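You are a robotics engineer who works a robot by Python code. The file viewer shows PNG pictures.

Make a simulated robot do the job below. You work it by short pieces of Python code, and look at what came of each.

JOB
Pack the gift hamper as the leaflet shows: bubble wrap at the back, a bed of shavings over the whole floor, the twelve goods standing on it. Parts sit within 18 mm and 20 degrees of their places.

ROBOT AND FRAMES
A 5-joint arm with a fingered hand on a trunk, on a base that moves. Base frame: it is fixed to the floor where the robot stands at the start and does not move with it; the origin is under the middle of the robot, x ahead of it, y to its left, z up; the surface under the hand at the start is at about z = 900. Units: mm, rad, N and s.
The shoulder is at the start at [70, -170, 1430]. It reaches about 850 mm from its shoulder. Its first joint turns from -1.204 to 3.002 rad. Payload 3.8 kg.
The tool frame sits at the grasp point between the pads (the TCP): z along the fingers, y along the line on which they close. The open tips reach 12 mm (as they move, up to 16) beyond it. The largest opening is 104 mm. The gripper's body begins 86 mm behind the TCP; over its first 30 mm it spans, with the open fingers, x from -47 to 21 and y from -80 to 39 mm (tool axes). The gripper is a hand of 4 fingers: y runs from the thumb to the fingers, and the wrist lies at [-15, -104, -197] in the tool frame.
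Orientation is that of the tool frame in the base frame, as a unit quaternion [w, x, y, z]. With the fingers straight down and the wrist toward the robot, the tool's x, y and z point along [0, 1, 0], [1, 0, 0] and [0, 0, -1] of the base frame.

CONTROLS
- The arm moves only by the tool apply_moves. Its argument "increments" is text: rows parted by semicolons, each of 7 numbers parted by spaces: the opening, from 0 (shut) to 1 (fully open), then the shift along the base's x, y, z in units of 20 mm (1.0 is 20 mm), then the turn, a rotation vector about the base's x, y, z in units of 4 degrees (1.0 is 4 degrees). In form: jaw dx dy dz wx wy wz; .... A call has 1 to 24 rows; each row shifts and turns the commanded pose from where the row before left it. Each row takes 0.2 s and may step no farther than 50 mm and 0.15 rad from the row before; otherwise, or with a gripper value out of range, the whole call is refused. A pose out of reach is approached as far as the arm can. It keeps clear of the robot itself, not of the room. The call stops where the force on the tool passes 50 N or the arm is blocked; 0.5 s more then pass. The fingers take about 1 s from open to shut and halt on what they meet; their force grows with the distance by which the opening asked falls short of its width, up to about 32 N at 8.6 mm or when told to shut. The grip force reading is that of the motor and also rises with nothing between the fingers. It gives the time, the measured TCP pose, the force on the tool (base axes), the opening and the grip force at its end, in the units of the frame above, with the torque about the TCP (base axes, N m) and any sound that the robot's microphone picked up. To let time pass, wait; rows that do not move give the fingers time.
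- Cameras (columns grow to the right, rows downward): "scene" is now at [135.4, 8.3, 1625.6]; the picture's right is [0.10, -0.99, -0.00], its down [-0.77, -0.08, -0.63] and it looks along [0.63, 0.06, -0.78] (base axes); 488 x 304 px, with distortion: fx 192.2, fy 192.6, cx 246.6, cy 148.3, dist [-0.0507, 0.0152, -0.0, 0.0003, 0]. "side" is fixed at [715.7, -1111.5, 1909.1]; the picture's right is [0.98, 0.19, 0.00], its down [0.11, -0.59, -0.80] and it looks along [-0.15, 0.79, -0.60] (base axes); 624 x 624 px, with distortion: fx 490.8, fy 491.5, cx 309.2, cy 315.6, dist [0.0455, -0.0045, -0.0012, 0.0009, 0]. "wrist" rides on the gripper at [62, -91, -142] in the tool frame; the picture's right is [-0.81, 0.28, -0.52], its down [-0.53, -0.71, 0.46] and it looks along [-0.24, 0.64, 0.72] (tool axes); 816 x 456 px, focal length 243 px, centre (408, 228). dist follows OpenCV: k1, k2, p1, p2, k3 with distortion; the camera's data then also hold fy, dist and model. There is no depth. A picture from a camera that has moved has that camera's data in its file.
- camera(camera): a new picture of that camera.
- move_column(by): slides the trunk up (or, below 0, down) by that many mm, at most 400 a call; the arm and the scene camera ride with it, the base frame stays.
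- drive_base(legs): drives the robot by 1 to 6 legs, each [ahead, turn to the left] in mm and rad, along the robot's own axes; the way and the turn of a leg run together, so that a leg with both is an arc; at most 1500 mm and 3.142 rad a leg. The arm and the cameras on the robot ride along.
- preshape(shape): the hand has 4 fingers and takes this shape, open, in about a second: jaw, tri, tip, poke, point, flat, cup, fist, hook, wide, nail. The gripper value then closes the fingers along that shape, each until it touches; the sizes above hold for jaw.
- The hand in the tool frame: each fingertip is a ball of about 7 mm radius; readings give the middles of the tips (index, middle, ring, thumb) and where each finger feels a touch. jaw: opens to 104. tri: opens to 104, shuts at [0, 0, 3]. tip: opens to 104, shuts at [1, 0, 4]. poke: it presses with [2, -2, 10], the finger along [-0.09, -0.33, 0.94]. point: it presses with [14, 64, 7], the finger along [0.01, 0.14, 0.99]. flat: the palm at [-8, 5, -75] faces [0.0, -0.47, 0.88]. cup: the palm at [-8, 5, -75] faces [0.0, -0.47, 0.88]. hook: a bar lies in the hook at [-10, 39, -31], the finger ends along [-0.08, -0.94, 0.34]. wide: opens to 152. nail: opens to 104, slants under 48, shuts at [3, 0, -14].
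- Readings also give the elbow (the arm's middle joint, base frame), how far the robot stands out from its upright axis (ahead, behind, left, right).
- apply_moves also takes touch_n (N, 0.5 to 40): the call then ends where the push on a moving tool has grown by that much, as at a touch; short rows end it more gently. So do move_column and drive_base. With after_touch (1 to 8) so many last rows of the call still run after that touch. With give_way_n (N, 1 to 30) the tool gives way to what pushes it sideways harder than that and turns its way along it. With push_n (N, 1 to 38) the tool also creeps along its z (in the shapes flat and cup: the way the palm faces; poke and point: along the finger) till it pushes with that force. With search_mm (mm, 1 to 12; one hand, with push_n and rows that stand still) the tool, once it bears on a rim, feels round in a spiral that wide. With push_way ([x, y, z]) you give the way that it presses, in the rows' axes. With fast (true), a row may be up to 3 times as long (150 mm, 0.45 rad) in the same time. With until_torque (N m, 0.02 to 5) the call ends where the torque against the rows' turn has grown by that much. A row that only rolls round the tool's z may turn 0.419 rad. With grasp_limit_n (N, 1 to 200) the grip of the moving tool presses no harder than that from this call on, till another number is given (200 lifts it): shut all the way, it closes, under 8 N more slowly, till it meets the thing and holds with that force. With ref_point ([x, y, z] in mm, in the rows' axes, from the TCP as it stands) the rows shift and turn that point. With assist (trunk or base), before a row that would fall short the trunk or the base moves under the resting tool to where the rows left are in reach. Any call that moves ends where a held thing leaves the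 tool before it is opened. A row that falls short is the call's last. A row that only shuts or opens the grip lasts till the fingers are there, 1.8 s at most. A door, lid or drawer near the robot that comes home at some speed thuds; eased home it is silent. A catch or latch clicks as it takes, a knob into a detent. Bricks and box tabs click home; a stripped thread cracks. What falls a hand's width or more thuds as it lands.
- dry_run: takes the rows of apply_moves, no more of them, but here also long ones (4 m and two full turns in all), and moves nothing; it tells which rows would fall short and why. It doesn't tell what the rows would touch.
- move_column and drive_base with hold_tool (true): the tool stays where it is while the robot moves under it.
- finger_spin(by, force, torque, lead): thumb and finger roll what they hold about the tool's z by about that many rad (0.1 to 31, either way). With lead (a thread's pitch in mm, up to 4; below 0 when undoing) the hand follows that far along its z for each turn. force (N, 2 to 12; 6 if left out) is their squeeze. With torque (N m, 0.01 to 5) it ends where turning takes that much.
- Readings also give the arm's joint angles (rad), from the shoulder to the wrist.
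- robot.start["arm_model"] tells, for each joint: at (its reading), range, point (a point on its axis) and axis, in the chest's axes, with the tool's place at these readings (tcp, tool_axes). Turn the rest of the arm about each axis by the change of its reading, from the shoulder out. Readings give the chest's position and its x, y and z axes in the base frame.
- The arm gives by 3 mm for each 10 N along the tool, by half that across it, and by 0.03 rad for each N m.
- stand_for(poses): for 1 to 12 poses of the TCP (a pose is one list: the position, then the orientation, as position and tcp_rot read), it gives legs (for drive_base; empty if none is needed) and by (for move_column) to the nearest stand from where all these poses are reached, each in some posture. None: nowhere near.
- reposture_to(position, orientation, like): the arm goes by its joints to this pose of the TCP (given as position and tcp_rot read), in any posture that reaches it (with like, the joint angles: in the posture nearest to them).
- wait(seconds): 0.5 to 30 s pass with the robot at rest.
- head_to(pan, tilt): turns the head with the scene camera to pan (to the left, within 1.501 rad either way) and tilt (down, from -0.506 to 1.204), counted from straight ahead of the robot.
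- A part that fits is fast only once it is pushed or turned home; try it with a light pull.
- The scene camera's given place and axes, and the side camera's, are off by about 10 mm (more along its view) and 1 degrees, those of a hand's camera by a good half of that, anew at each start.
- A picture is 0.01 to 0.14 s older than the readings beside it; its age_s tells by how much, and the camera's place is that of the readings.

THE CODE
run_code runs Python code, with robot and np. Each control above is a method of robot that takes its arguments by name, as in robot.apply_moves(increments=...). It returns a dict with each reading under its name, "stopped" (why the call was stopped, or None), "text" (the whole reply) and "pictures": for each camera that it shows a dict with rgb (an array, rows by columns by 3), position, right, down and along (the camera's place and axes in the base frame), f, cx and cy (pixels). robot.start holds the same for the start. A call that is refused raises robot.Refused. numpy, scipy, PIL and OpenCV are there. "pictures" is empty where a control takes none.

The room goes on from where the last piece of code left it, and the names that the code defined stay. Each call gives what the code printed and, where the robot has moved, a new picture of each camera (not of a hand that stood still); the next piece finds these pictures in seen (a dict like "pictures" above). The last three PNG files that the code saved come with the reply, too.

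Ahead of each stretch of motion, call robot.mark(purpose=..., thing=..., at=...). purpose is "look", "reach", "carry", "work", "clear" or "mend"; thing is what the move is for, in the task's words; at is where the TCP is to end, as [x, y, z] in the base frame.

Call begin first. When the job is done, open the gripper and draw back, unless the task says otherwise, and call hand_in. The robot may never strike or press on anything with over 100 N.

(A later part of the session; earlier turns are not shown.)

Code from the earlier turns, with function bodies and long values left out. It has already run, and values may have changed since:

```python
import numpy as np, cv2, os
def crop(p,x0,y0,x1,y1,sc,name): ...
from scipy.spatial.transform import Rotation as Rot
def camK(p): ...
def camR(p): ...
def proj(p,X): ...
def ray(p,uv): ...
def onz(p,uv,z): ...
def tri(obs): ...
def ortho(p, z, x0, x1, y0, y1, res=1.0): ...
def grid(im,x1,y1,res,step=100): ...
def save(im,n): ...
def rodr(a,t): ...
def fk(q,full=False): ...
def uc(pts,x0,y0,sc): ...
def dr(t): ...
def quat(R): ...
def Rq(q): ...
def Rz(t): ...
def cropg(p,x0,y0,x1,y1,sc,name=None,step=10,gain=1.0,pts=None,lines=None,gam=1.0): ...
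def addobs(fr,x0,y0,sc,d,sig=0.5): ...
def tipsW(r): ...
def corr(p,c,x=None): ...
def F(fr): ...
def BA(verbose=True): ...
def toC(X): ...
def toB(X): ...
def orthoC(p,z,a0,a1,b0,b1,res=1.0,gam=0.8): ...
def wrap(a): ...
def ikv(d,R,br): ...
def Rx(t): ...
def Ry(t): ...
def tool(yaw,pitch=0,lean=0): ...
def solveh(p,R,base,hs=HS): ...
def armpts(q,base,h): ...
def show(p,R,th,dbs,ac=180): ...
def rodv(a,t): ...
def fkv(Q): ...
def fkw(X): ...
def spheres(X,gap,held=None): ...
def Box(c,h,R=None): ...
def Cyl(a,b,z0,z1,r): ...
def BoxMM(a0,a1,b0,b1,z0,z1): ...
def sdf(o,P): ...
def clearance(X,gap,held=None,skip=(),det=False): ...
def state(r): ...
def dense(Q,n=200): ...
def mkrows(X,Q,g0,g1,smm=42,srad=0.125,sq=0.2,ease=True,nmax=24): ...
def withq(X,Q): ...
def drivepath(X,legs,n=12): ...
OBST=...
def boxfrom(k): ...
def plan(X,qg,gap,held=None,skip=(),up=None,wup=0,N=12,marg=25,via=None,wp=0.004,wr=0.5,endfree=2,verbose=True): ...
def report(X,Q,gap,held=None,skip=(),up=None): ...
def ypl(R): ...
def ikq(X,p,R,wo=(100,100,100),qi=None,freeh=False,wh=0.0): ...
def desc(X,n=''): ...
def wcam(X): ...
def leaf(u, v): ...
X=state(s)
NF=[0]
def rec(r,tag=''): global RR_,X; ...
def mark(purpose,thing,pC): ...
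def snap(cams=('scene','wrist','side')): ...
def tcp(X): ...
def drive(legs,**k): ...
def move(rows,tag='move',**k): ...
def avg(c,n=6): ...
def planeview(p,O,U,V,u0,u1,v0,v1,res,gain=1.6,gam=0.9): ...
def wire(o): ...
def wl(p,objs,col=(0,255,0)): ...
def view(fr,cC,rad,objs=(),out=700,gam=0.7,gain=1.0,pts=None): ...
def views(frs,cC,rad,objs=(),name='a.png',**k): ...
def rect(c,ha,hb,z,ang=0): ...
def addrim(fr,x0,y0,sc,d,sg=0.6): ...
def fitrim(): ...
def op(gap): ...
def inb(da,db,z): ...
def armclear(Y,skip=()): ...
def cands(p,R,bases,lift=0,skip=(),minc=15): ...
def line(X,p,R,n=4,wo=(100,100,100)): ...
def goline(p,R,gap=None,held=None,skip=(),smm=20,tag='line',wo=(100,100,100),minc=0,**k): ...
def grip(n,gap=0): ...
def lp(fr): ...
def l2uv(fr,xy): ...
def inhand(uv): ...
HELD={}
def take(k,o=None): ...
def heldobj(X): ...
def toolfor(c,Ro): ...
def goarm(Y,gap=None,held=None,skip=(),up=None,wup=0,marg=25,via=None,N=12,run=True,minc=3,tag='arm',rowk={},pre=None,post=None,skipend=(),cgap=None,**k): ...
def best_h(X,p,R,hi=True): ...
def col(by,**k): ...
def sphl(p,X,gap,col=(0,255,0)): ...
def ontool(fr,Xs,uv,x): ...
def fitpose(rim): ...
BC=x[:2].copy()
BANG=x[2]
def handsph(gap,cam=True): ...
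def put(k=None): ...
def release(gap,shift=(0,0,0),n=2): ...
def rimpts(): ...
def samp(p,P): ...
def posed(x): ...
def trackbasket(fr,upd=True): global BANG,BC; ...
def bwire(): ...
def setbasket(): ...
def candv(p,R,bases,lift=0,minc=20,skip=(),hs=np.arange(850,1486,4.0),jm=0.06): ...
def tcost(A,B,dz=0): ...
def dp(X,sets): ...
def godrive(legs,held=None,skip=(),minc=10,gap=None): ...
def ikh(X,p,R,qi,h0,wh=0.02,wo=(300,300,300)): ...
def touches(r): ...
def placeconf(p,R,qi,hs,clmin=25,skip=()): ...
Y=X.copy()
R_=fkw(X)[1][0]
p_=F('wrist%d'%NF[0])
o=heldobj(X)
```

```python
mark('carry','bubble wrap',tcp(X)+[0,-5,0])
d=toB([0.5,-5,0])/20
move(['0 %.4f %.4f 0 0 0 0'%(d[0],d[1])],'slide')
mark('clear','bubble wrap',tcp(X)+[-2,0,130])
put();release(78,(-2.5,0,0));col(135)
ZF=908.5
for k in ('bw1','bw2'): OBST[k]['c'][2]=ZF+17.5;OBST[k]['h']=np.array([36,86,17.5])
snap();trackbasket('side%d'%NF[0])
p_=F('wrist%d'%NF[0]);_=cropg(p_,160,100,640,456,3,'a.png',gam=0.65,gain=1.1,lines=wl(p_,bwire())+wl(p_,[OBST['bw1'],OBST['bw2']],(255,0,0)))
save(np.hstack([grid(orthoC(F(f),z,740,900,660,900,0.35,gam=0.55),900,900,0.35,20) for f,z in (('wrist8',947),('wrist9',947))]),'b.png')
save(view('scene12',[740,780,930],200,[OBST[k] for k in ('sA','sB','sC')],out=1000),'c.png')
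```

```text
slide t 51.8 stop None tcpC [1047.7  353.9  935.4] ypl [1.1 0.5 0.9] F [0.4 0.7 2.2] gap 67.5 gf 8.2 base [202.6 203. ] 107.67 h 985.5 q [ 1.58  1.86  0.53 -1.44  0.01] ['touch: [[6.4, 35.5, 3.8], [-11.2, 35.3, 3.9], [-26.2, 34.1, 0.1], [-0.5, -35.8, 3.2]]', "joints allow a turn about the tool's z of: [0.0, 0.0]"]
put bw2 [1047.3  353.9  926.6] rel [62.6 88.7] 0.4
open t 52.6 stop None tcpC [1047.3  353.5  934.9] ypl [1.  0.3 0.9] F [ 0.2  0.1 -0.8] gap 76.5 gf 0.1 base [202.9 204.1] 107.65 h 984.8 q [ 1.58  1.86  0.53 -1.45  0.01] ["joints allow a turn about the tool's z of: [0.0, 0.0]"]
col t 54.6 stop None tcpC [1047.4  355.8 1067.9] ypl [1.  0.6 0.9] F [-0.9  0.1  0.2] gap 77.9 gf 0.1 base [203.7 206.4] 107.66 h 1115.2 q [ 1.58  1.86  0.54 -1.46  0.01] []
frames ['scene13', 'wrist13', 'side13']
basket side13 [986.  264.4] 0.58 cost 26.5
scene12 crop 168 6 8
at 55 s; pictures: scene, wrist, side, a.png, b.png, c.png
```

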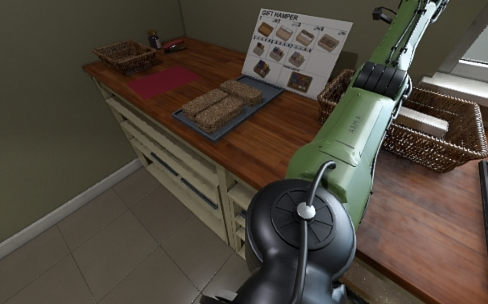

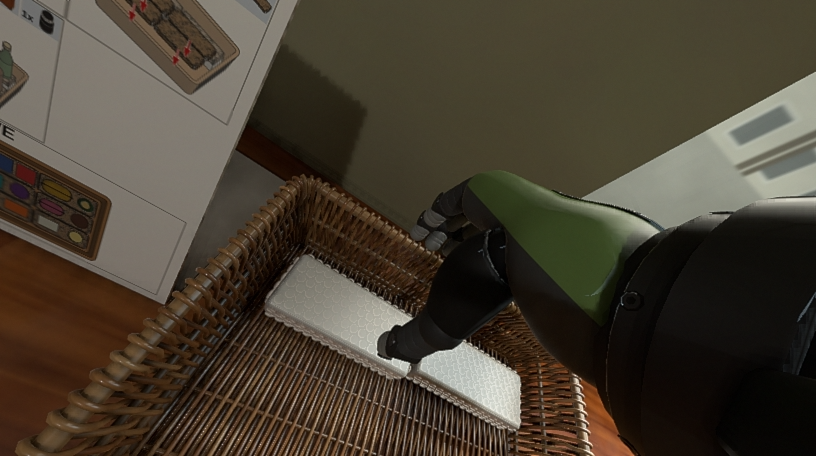

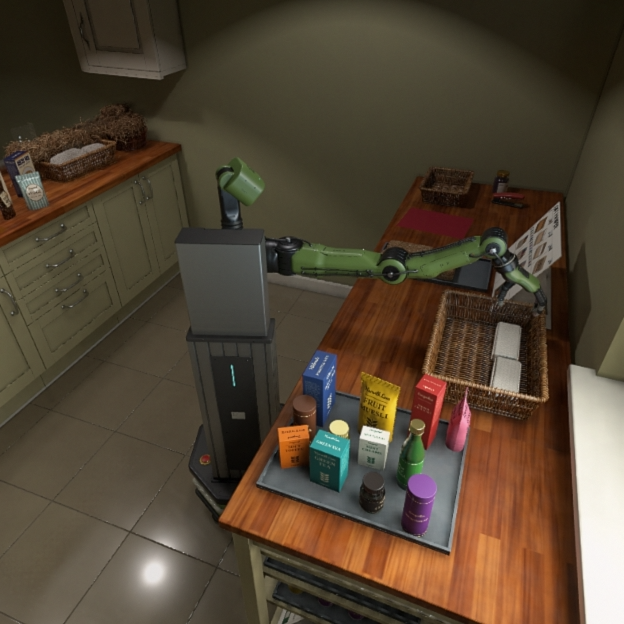

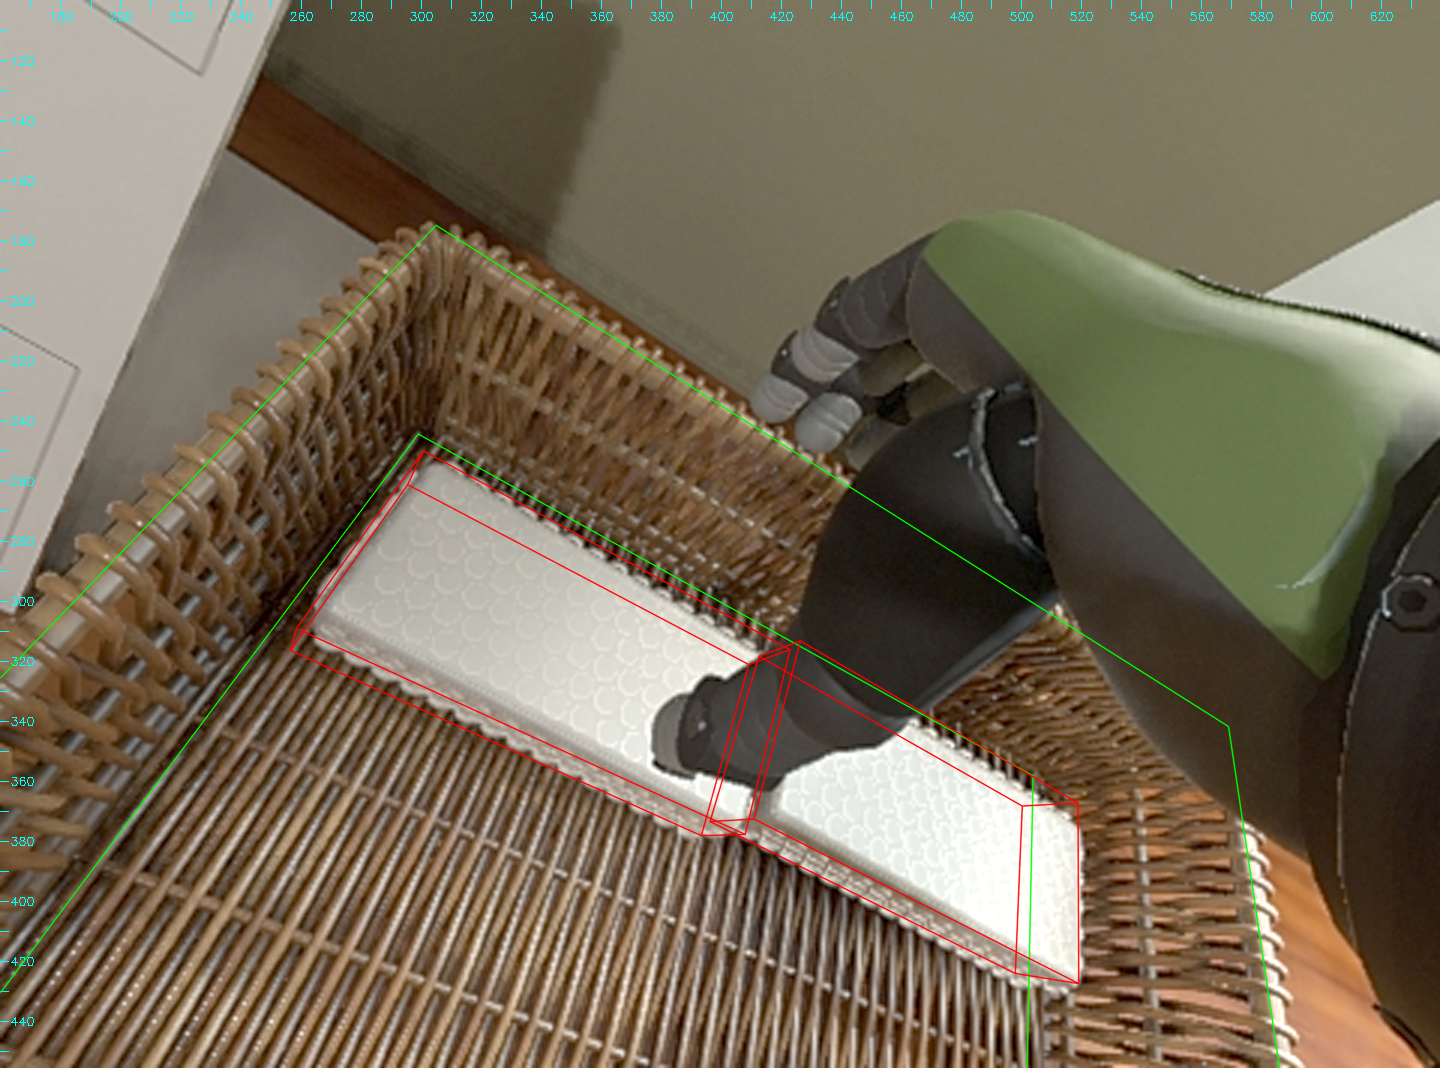

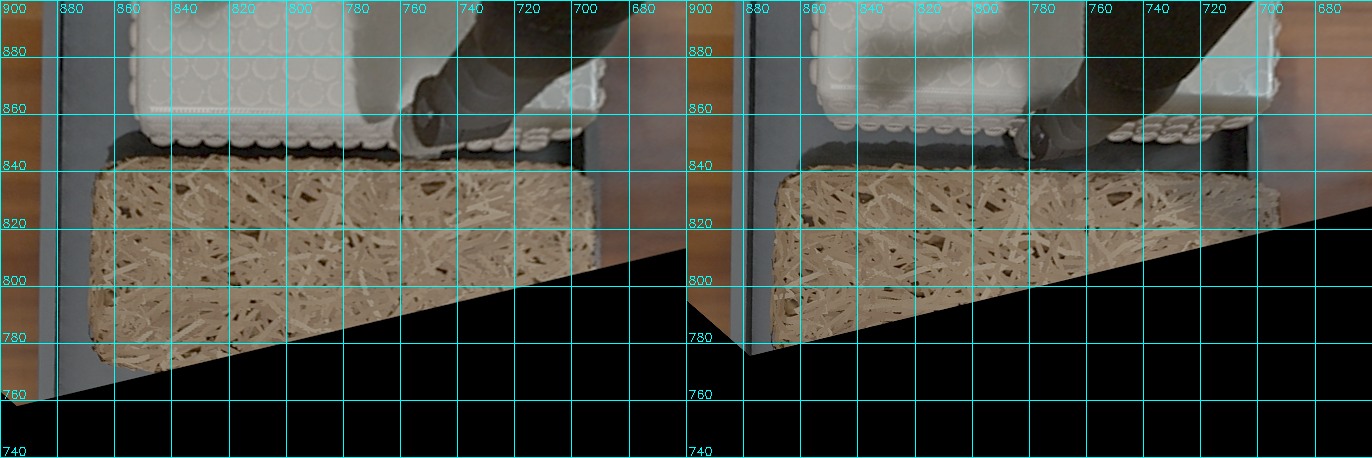

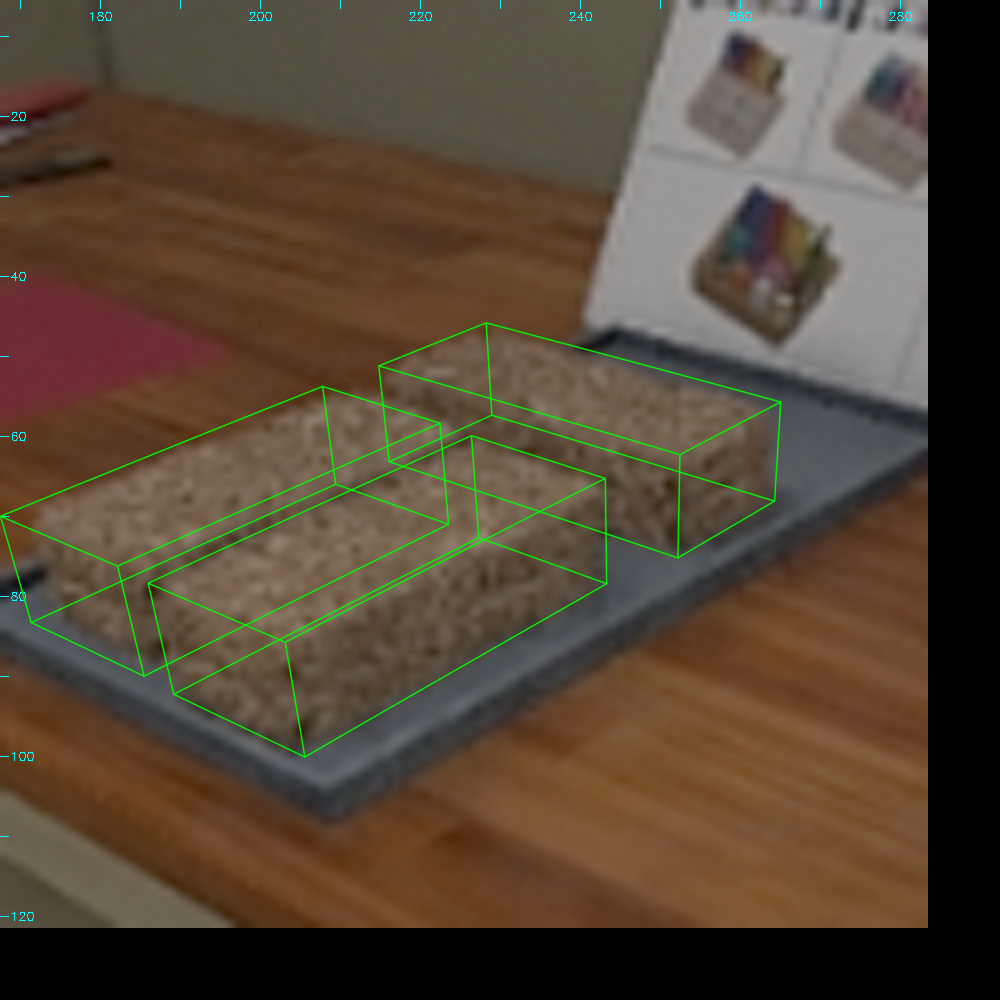

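```python
def sweep(f1,f2,a0,a1,b0,b1,zs,res=0.7):
    out=[]
    for z in zs:
        A=cv2.cvtColor(orthoC(F(f1),z,a0,a1,b0,b1,res),cv2.COLOR_RGB2GRAY);B=cv2.cvtColor(orthoC(F(f2),z,a0-4,a1+4,b0-4,b1+4,res),cv2.COLOR_RGB2GRAY)
        m=cv2.matchTemplate(B,A,cv2.TM_CCOEFF_NORMED);_,mx,_,l=cv2.minMaxLoc(m);out.append((z,round(mx,3),round(4-l[1]*res,1),round(4-l[0]*res,1)))
    return out
print(sweep('wrist3','wrist4',800,835,720,855,range(940,956,2)))
print(sweep('wrist3','wrist8',800,835,720,855,range(940,956,2)))
for h in range(1020,1420,30):
    Y=ikq(np.r_[X[:3],h,[1.0,1.1,0.9,-1.6,0.9]],np.array([804,782,941]),tool(0.6),(300,300,300));desc(Y,'%d'%armclear(Y)[0])
```

```text
[(940, 0.723, 0.5, -0.9), (942, 0.744, 0.5, -0.9), (944, 0.763, 0.5, -0.9), (946, 0.78, 0.5, -0.9), (948, 0.796, 0.5, -0.9), (950, 0.805, 0.5, -0.9), (952, 0.809, 0.5, -0.9), (954, 0.798, 0.5, -0.9)]
[(940, 0.807, -1.6, -0.2), (942, 0.817, -1.6, -0.2), (944, 0.819, -1.6, -0.2), (946, 0.83, -0.9, -0.2), (948, 0.857, -0.9, -0.2), (950, 0.869, -0.9, -0.2), (952, 0.87, -0.9, -0.2), (954, 0.858, -0.9, -0.2)]
16 base [204. 206.] 107.7 h 1020.0 q [ 1.05  1.15  1.01 -1.89  0.88] tcp [804.  781.9 941. ] ypl [1.3 0.2 1.3] elbow [599. 547. 978.]
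36 base [204. 206.] 107.7 h 1050.0 q [ 1.    1.14  0.97 -1.87  0.91] tcp [804.  782.1 941. ] ypl [-0.2 -0.1 -1.4] elbow [596. 548. 998.]
56 base [204. 206.] 107.7 h 1080.0 q [ 0.95  1.12  0.93 -1.85  0.95] tcp [804.1 782.2 941.1] ypl [-1.4 -0.1 -3.8] elbow [ 593.  548. 1018.]
76 base [204. 206.] 107.7 h 1110.0 q [ 0.9   1.1   0.9  -1.82  0.99] tcp [804.1 782.4 941.1] ypl [-2.5  0.1 -5.6] elbow [ 590.  549. 1037.]
95 base [204. 206.] 107.7 h 1140.0 q [ 0.85  1.08  0.86 -1.78  1.03] tcp [804.2 782.4 941.1] ypl [-3.2  0.4 -7.1] elbow [ 586.  549. 1056.]
109 base [204. 206.] 107.7 h 1170.0 q [ 0.81  1.05  0.82 -1.73  1.07] tcp [804.2 782.5 941.1] ypl [-3.7  0.9 -8.1] elbow [ 582.  549. 1076.]
119 base [204. 206.] 107.7 h 1200.0 q [ 0.77  1.03  0.78 -1.68  1.1 ] tcp [804.2 782.6 941. ] ypl [-4.   1.3 -8.6] elbow [ 577.  549. 1095.]
128 base [204. 206.] 107.7 h 1230.0 q [ 0.74  1.    0.73 -1.61  1.14] tcp [804.2 782.6 941. ] ypl [-4.1  1.7 -8.7] elbow [ 573.  549. 1115.]
135 base [204. 206.] 107.7 h 1260.0 q [ 0.71  0.98  0.68 -1.54  1.18] tcp [804.2 782.6 941. ] ypl [-3.9  1.9 -8.4] elbow [ 568.  549. 1135.]
136 base [204. 206.] 107.7 h 1290.0 q [ 0.69  0.95  0.62 -1.46  1.21] tcp [804.2 782.5 940.9] ypl [-3.5  1.8 -7.8] elbow [ 562.  550. 1157.]
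137 base [204. 206.] 107.7 h 1320.0 q [ 0.69  0.93  0.53 -1.35  1.23] tcp [804.2 782.5 940.9] ypl [-2.9  1.3 -6.7] elbow [ 556.  552. 1181.]
139 base [204. 206.] 107.7 h 1350.0 q [ 0.7   0.9   0.42 -1.22  1.25] tcp [804.2 782.4 940.9] ypl [-2.1  0.3 -5.1] elbow [ 550.  556. 1209.]
139 base [204. 206.] 107.7 h 1380.0 q [ 0.71  0.88  0.31 -1.07  1.26] tcp [804.1 782.2 940.9] ypl [-0.7 -0.1 -2.6] elbow [ 544.  560. 1236.]
135 base [204. 206.] 107.7 h 1410.0 q [ 0.63  0.85  0.31 -0.95  1.34] tcp [803.9 781.9 941.1] ypl [0.9 1.8 0.7] elbow [ 540.  551. 1248.]
at 55 s; pictures: none, as the robot has not moved
```

```python
del OBST['sC']
OBST['sC1']=Box([804,780.5,939.8],[36,86,11.2],Rz(-0.01));OBST['sC2']=Box([806,780.5,917.3],[36,86,11.2])
Y=ikq(np.r_[X[:3],1042,[1.0,1.1,0.9,-1.6,0.9]],np.array([804,782,942]),tool(-0.5),(300,300,300));desc(Y);print(clearance(Y,90,det=True))
Yh=Y.copy();Yh[3]=X[3]
mark('reach','shavings',tcp(Y))
goarm(Yh,gap=90,marg=35)
snap()
p_=F('wrist%d'%NF[0]);save(grid(orthoC(p_,951,640,880,660,900,0.3,gam=0.55),880,900,0.3,20),'a.png')
```

```text
base [204. 206.] 107.7 h 1042.0 q [ 1.01  1.14  0.99 -1.88  0.92] tcp [804. 782. 942.] ypl [-0.6 -0.  -0.2] elbow [597. 547. 993.]
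[('sC1', (8, 0, 'hand15')), ('sC2', (10, 0, 'hand5')), ('sB', (11, 0, 'hand16')), ('sA', (13, 0, 'hand16')), ('counter', (32, 0, 'arm'))]
 path len 502.0 straight 494.0 z 1015.0 1084.0 tilt None [('leaflet', (34, 19, 'hand1')), ('sC1', (55, 59, 'hand5')), ('basket#f', (56, 0, 'hand5')), ('sA', (58, 59, 'hand15')), ('sB', (58, 59, 'hand15'))]
 rows 14 every row is in reach mid clearance 34.0
arm t 58.5 stop None tcpC [ 805.   781.1 1014.8] ypl [-0.4  0.2 -0.1] F [-0.9 -0.3  0.2] gap 89.2 gf 0.1 base [202.9 205.7] 107.65 h 1113.7 q [ 1.01  1.14  0.98 -1.87  0.92] ["joints allow a turn about the tool's z of: [0.0, 0.0]"]
frames ['scene14', 'wrist14', 'side14']
at 59 s; pictures: scene, wrist, side, a.png
```

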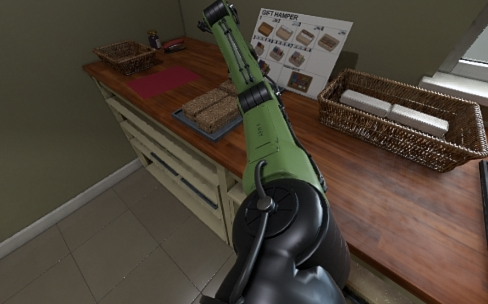

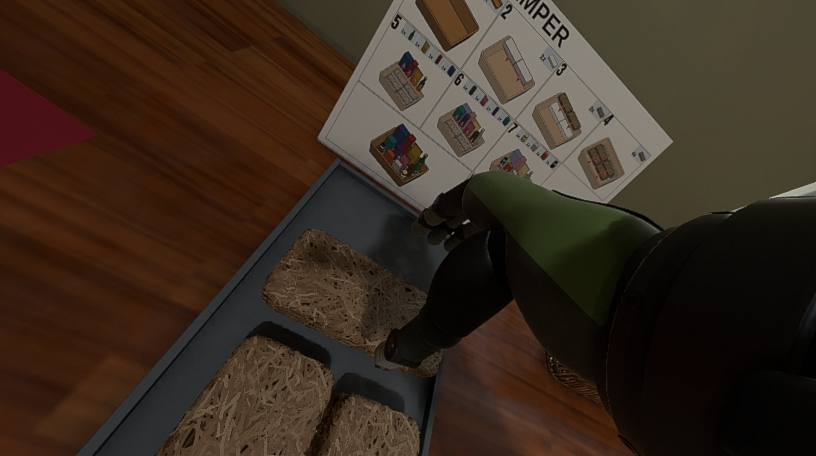

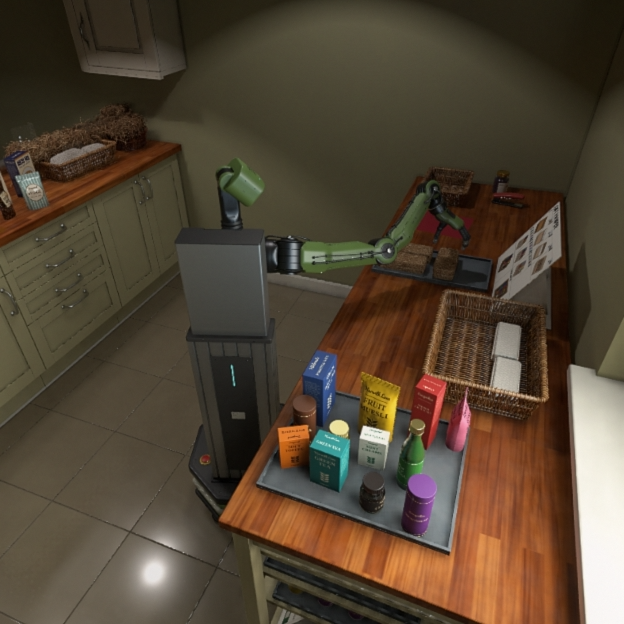

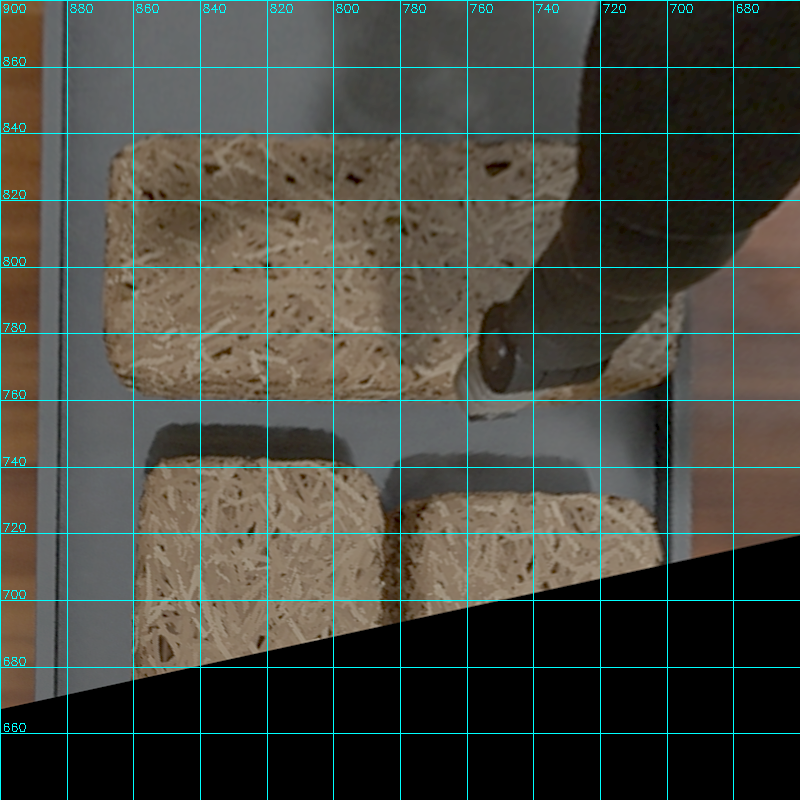

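```python
col(942-tcp(X)[2])
r=grip(8);snap(('wrist',))
def heldpad(k,r,b=None,z=None,half=(36,86,11.2),along=0.0):
    T=touches(r);yf=np.mean([t[1] for t in T[:3] if t is not None and t[2]>-8]);yt=T[3][1]
    pp,R,_=fkw(X);yaw=np.radians(ypl(R[0])[0]);c=pp[0]+R[0]@np.array([along,(yf+yt)/2,0]);c[2]=z;print('width',yf-yt,'mid',(yf+yt)/2)
    return Box(c,half,Rz(yaw))
o=heldpad('sC1',r,z=939.8,along=0.5)
p_=F('wrist%d'%NF[0]);_=cropg(p_,200,150,560,420,4,'a.png',gam=0.6,gain=1.3,lines=wl(p_,[o]))
```

```text
col t 59.9 stop None tcpC [805.  781.5 943.4] ypl [-0.6  0.1 -0.2] F [-0.3  0.8 -0.8] gap 89.2 gf 0.1 base [203.6 205.5] 107.65 h 1043.8 q [ 1.01  1.14  0.98 -1.87  0.92] []
grip t 61.4 stop None tcpC [805.1 780.5 943.3] ypl [-0.6  0.  -0.2] F [0.2 0.  0.8] gap 67.7 gf 7.6 base [203.7 204.5] 107.66 h 1044.0 q [ 1.01  1.14  0.98 -1.87  0.92] ['mean force: [-0.09, -0.16, 0.0]', 'touch: [[6.0, 37.2, 4.0], [-11.0, 36.3, 3.4], [-27.7, 36.0, 0.6], [0.3, -37.0, 3.3]]', "joints allow a turn about the tool's z of: [0.0, 0.0]"]
[[6.0, 41.0, 3.9], [-10.9, 42.3, 4.5], [-28.3, 41.8, -0.5], [0.8, -44.2, 3.5]]
frames ['wrist15']
width 73.5 mid -0.25
at 61 s; pictures: scene, wrist, side, a.png
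```

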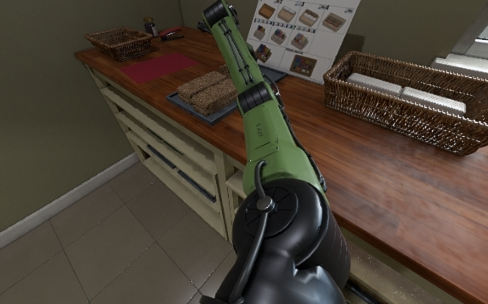

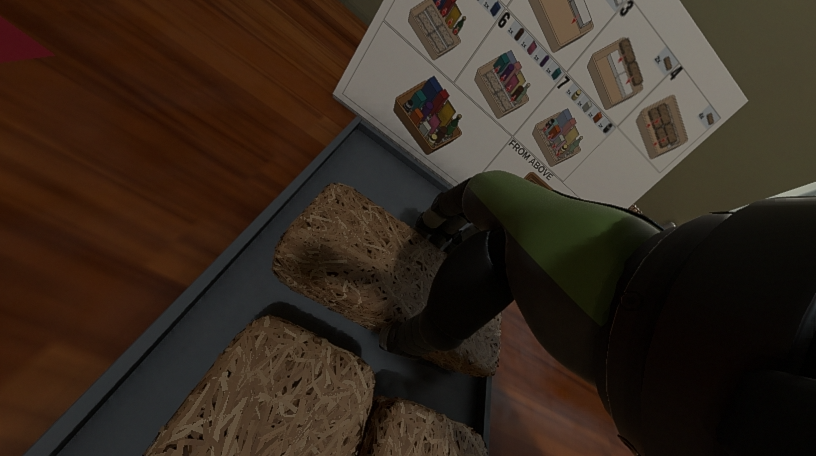

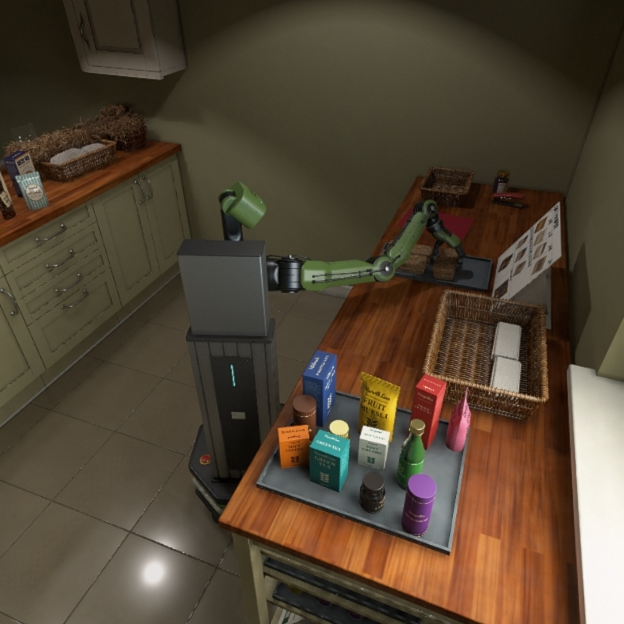

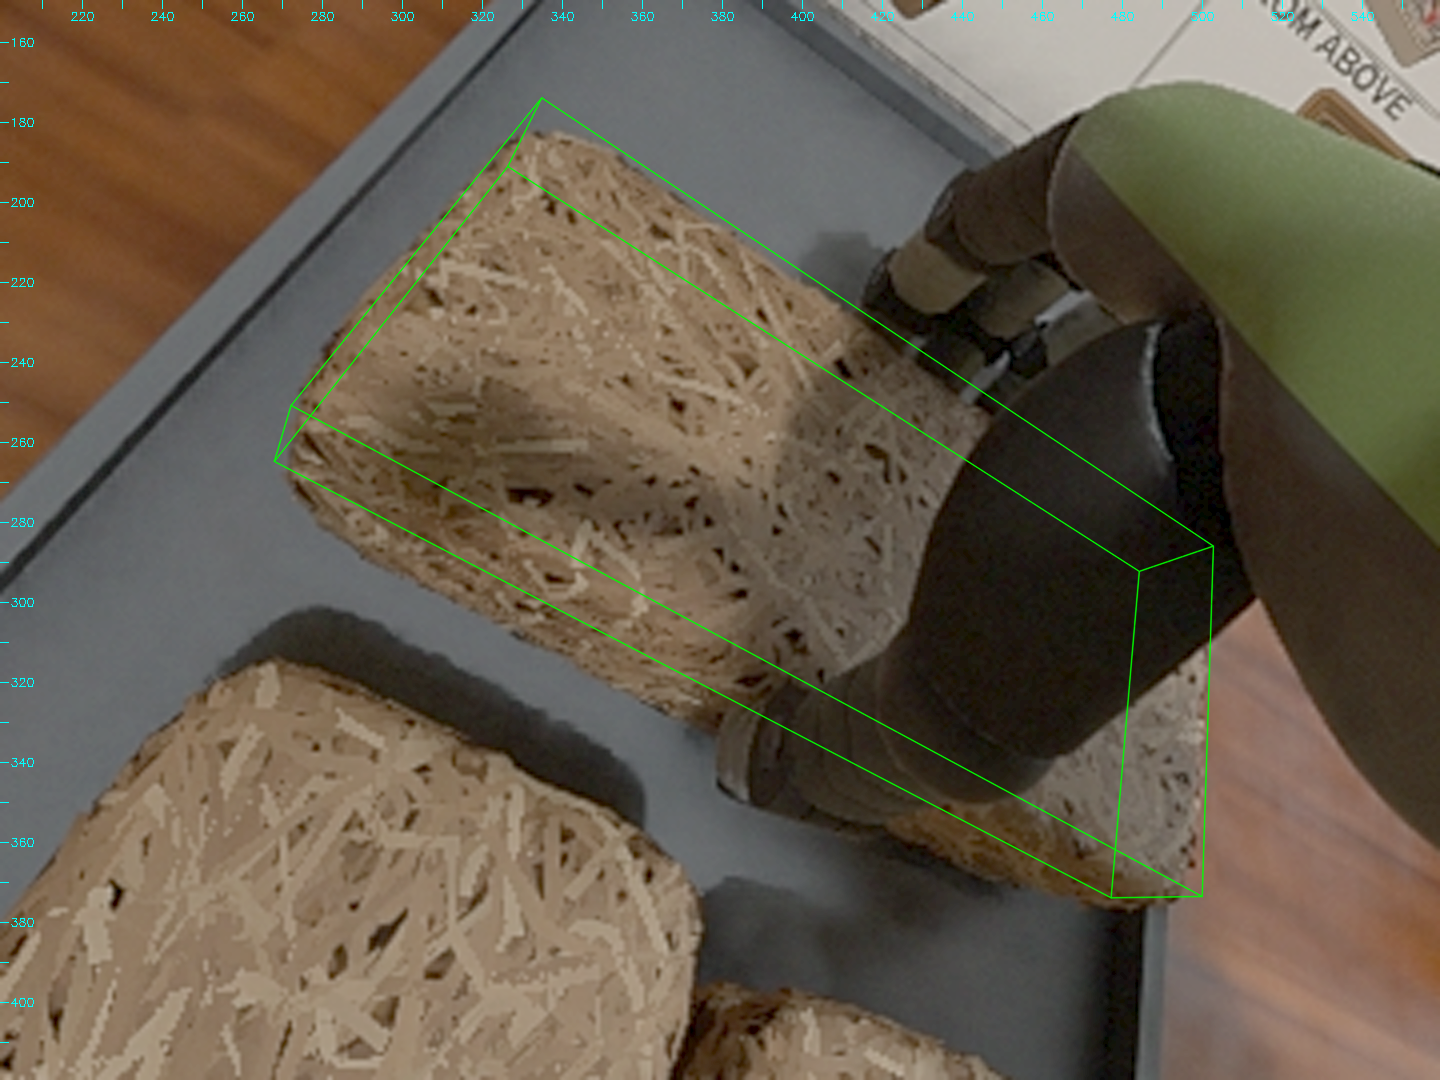

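```python
PADH=np.array([36.7,86.5,11.2]);o['h']=PADH.copy()
take('sC1',o)
p,R=toolfor(inb(68.5,-89,ZF+35+11.2),Rz(BANG));print(p,ypl(R))
Yp=placeconf(p,R,[1.75,2.03,0.4,-1.28,-0.27],range(1040,1180,8),clmin=30);print(clearance(Yp,68,HELD['S'],det=True))
mark('carry','shavings',p)
col(Yp[3]+95-X[3])
Yh=Yp.copy();Yh[3]=X[3]
goarm(Yh,held=HELD['S'],up=HELD['up'],wup=0.7,marg=35)
def rel(o): return np.r_[Rz(-BANG)[:2,:2]@(o['c'][:2]-BC),o['c'][2]].round(1),np.degrees(Rot.from_matrix(Rz(-BANG)@o['R']).as_rotvec()).round(1)
print(rel(heldobj(X)))
```

```text
held sC1 [ 0.5 -0.3  3.5] 40
[1055.61   175.625  958.2  ] [ 0.584  0.154 -0.176]
err 1.7 armclear 83 base [204. 205.] 107.7 h 1120.0 q [ 1.78  2.12  0.36 -1.17 -0.32] tcp [1055.5  175.7  958.2] ypl [ 0.1  1.5 -0.9] elbow [ 674.  240. 1112.]
[('bw1', (-2, 0, 'held')), ('basket#F', (2, 0, 'hand6')), ('basket#f', (7, 0, 'hand7')), ('bw2', (8, 0, 'held')), ('basket#R', (18, 0, 'held'))]
col t 63.9 stop None tcpC [ 804.1  783.3 1111.8] ypl [-0.4 -0.1 -0.1] F [ 0.6  0.8 -0.5] gap 67.8 gf 8.3 base [203.  206.9] 107.66 h 1211.4 q [ 1.01  1.14  0.99 -1.87  0.92] ['touch: [[6.4, 36.8, 4.0], [-12.1, 36.3, 4.1], [-27.6, 35.4, 0.3], [0.3, -37.4, 3.0]]']
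 path len 711.0 straight 658.0 z 1050.0 1161.0 tilt 2.5 [('leaflet', (40, 39, 'held')), ('basket#f', (44, 59, 'hand6')), ('basket#r', (48, 59, 'held')), ('basket#F', (49, 59, 'hand5')), ('basket#R', (51, 59, 'held'))]
 rows 19 every row is in reach mid clearance 39.8
arm t 68.3 stop None tcpC [1054.4  174.6 1052.2] ypl [-0.4  1.4 -1.3] F [ 0.1  0.9 -0.7] gap 69.8 gf 8.1 base [202.4 204.1] 107.66 h 1212.5 q [ 1.76  2.12  0.35 -1.16 -0.3 ] ['touch: [[5.9, 36.9, 4.5], [-11.0, 37.7, 4.1], [-26.8, 36.7, 0.1], [-0.4, -37.0, 3.2]]', "joints allow a turn about the tool's z of: [0.0, 0.0]"]
(array([  67.3,  -90. , 1048.7]), array([-1.1, -1.2, -0.9]))
at 68 s; pictures: scene, wrist, side
```

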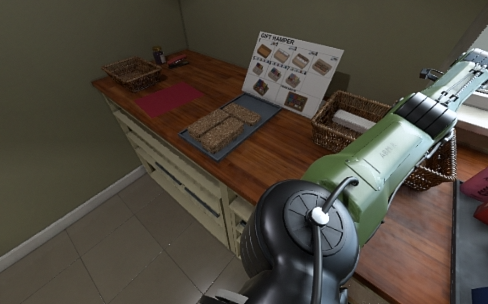

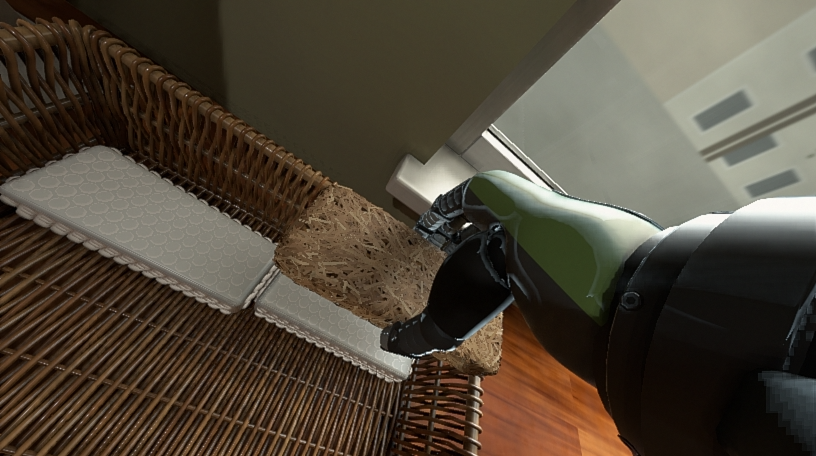

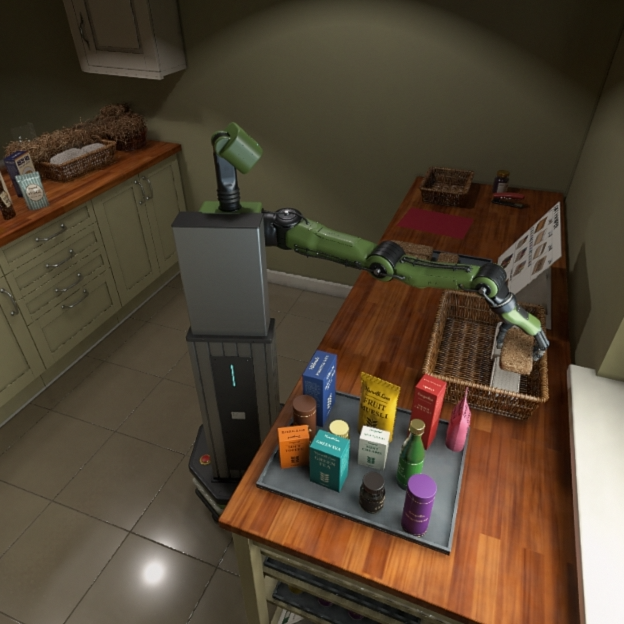

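```python
r=col(958.5-tcp(X)[2])
mark('clear','shavings',tcp(X)+[-2,0,100])
o=put('pBR');o['c'][2]=ZF+35+11.2
release(80,(-2.5,0,0));col(90)
snap();trackbasket('side%d'%NF[0])
p_=F('wrist%d'%NF[0]);_=cropg(p_,160,140,560,456,3,'a.png',gam=0.65,gain=1.1,lines=wl(p_,[OBST['pBR']],(255,0,0)))
save(view('side%d'%NF[0],[800,780,920],110,[OBST['sC2']]),'b.png')
```

```text
col t 69.9 stop None tcpC [1055.   176.2  962.2] ypl [-0.4  1.6 -1.5] F [-0.3  1.   5.4] gap 69.4 gf 8.6 base [202.2 204.9] 107.66 h 1120.0 q [ 1.76  2.12  0.35 -1.16 -0.3 ] ['touch: [[6.3, 36.9, 4.0], [-11.1, 36.5, 3.5], [-27.9, 36.3, -0.2], [-0.1, -37.4, 3.0]]']
put pBR [1054.8  176.6  958.7] rel [ 68.  -88.5] -0.9
open t 70.9 stop None tcpC [1053.3  176.   958.7] ypl [-0.2  1.2 -0.9] F [ 0.6 -0.6 -0.3] gap 78.7 gf 0.0 base [201.9 204.6] 107.65 h 1119.3 q [ 1.78  2.12  0.36 -1.17 -0.31] ["joints allow a turn about the tool's z of: [0.0, 0.0]"]
col t 72.5 stop None tcpC [1054.1  176.3 1046.8] ypl [-0.2  1.2 -0.9] F [0.  0.3 0.3] gap 79.5 gf 0.1 base [203.  205.7] 107.66 h 1210.7 q [ 1.78  2.12  0.35 -1.17 -0.31] []
frames ['scene16', 'wrist16', 'side16']
basket side16 [985.8 264.2] 0.71 cost 30.6
side16 crop 415 236 12
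at 73 s; pictures: scene, wrist, side, a.png, b.png
```

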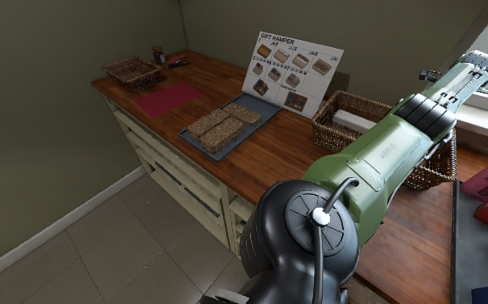

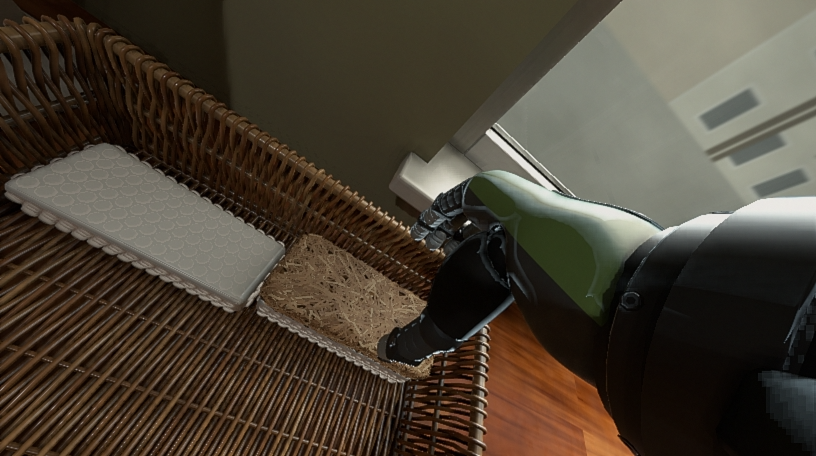

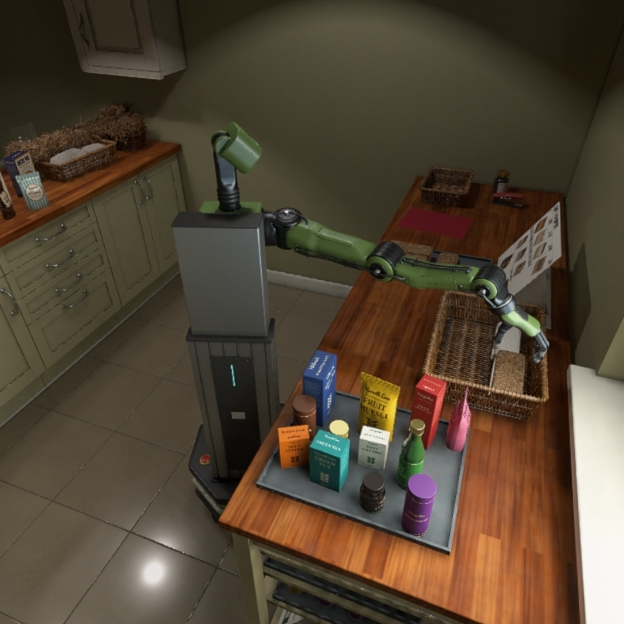

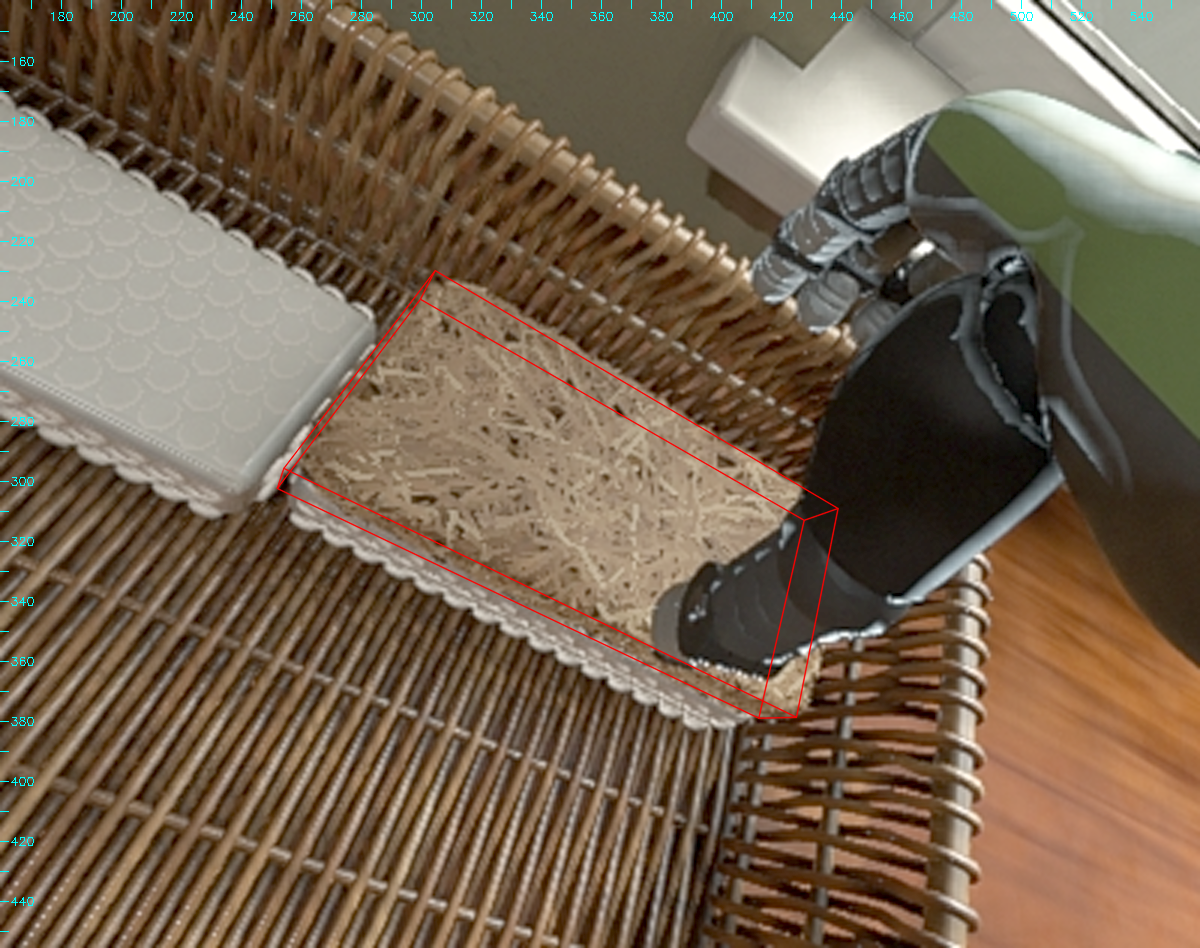

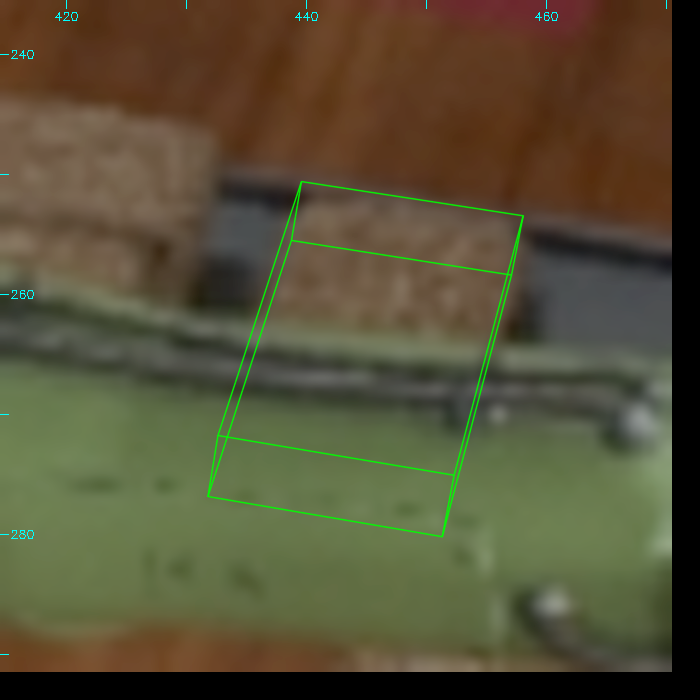

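```python
for k in ('bw1','bw2'): OBST[k]['c'][2]=ZF+18.2;OBST[k]['h'][2]=18.2
OBST['pBR']['c'][2]=ZF+36.5+11.2
OBST['sC2']=Box([807,781,917.3],PADH)
OBST['sB']=Box([655.5,822.5,928.5],[86.5,36.7,22.5],Rz(-0.02));OBST['sA']=Box([645.5,738,928.5],[86.5,36.7,22.5])
Y=ikq(np.r_[X[:3],1040,[1.0,1.1,0.9,-1.8,0.9]],np.array([807,780,921]),tool(0),(300,300,300));desc(Y);print(clearance(Y,85,det=True))
Yh=Y.copy();Yh[3]=X[3]
mark('reach','shavings',tcp(Y))
goarm(Yh,gap=85,marg=35)
snap()
p_=F('wrist%d'%NF[0]);save(np.hstack([grid(orthoC(p_,z,600,880,660,900,0.35,gam=0.55),880,900,0.35,20) for z in (927,950)]),'a.png')
```

```text
base [203. 206.] 107.7 h 1040.0 q [ 0.98  1.14  0.95 -1.86  0.93] tcp [807.  780.1 921.1] ypl [-1.1 -0.2 -2. ] elbow [595. 546. 986.]
[('sC2', (5, 0, 'hand15')), ('sB', (6, 0, 'hand16')), ('counter', (11, 0, 'hand5')), ('sA', (16, 0, 'hand16')), ('leaflet', (118, 0, 'hand6'))]
 path len 673.0 straight 654.0 z 1047.0 1116.0 tilt None [('basket#f', (38, 0, 'hand5')), ('basket#F', (42, 0, 'hand5')), ('leaflet', (48, 27, 'hand1')), ('pBR', (69, 0, 'hand15')), ('sill', (75, 0, 'hand6'))]
 rows 18 every row is in reach mid clearance 37.6
arm t 76.5 stop None tcpC [ 806.8  779.7 1094.8] ypl [-1.1 -0.  -2.2] F [-0.2 -0.5  0.2] gap 83.9 gf 0.0 base [202.9 206.3] 107.65 h 1212.4 q [ 0.98  1.14  0.96 -1.86  0.93] ["joints allow a turn about the tool's z of: [0.0, 0.0]"]
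frames ['scene17', 'wrist17', 'side17']
at 77 s; pictures: scene, wrist, side, a.png
```

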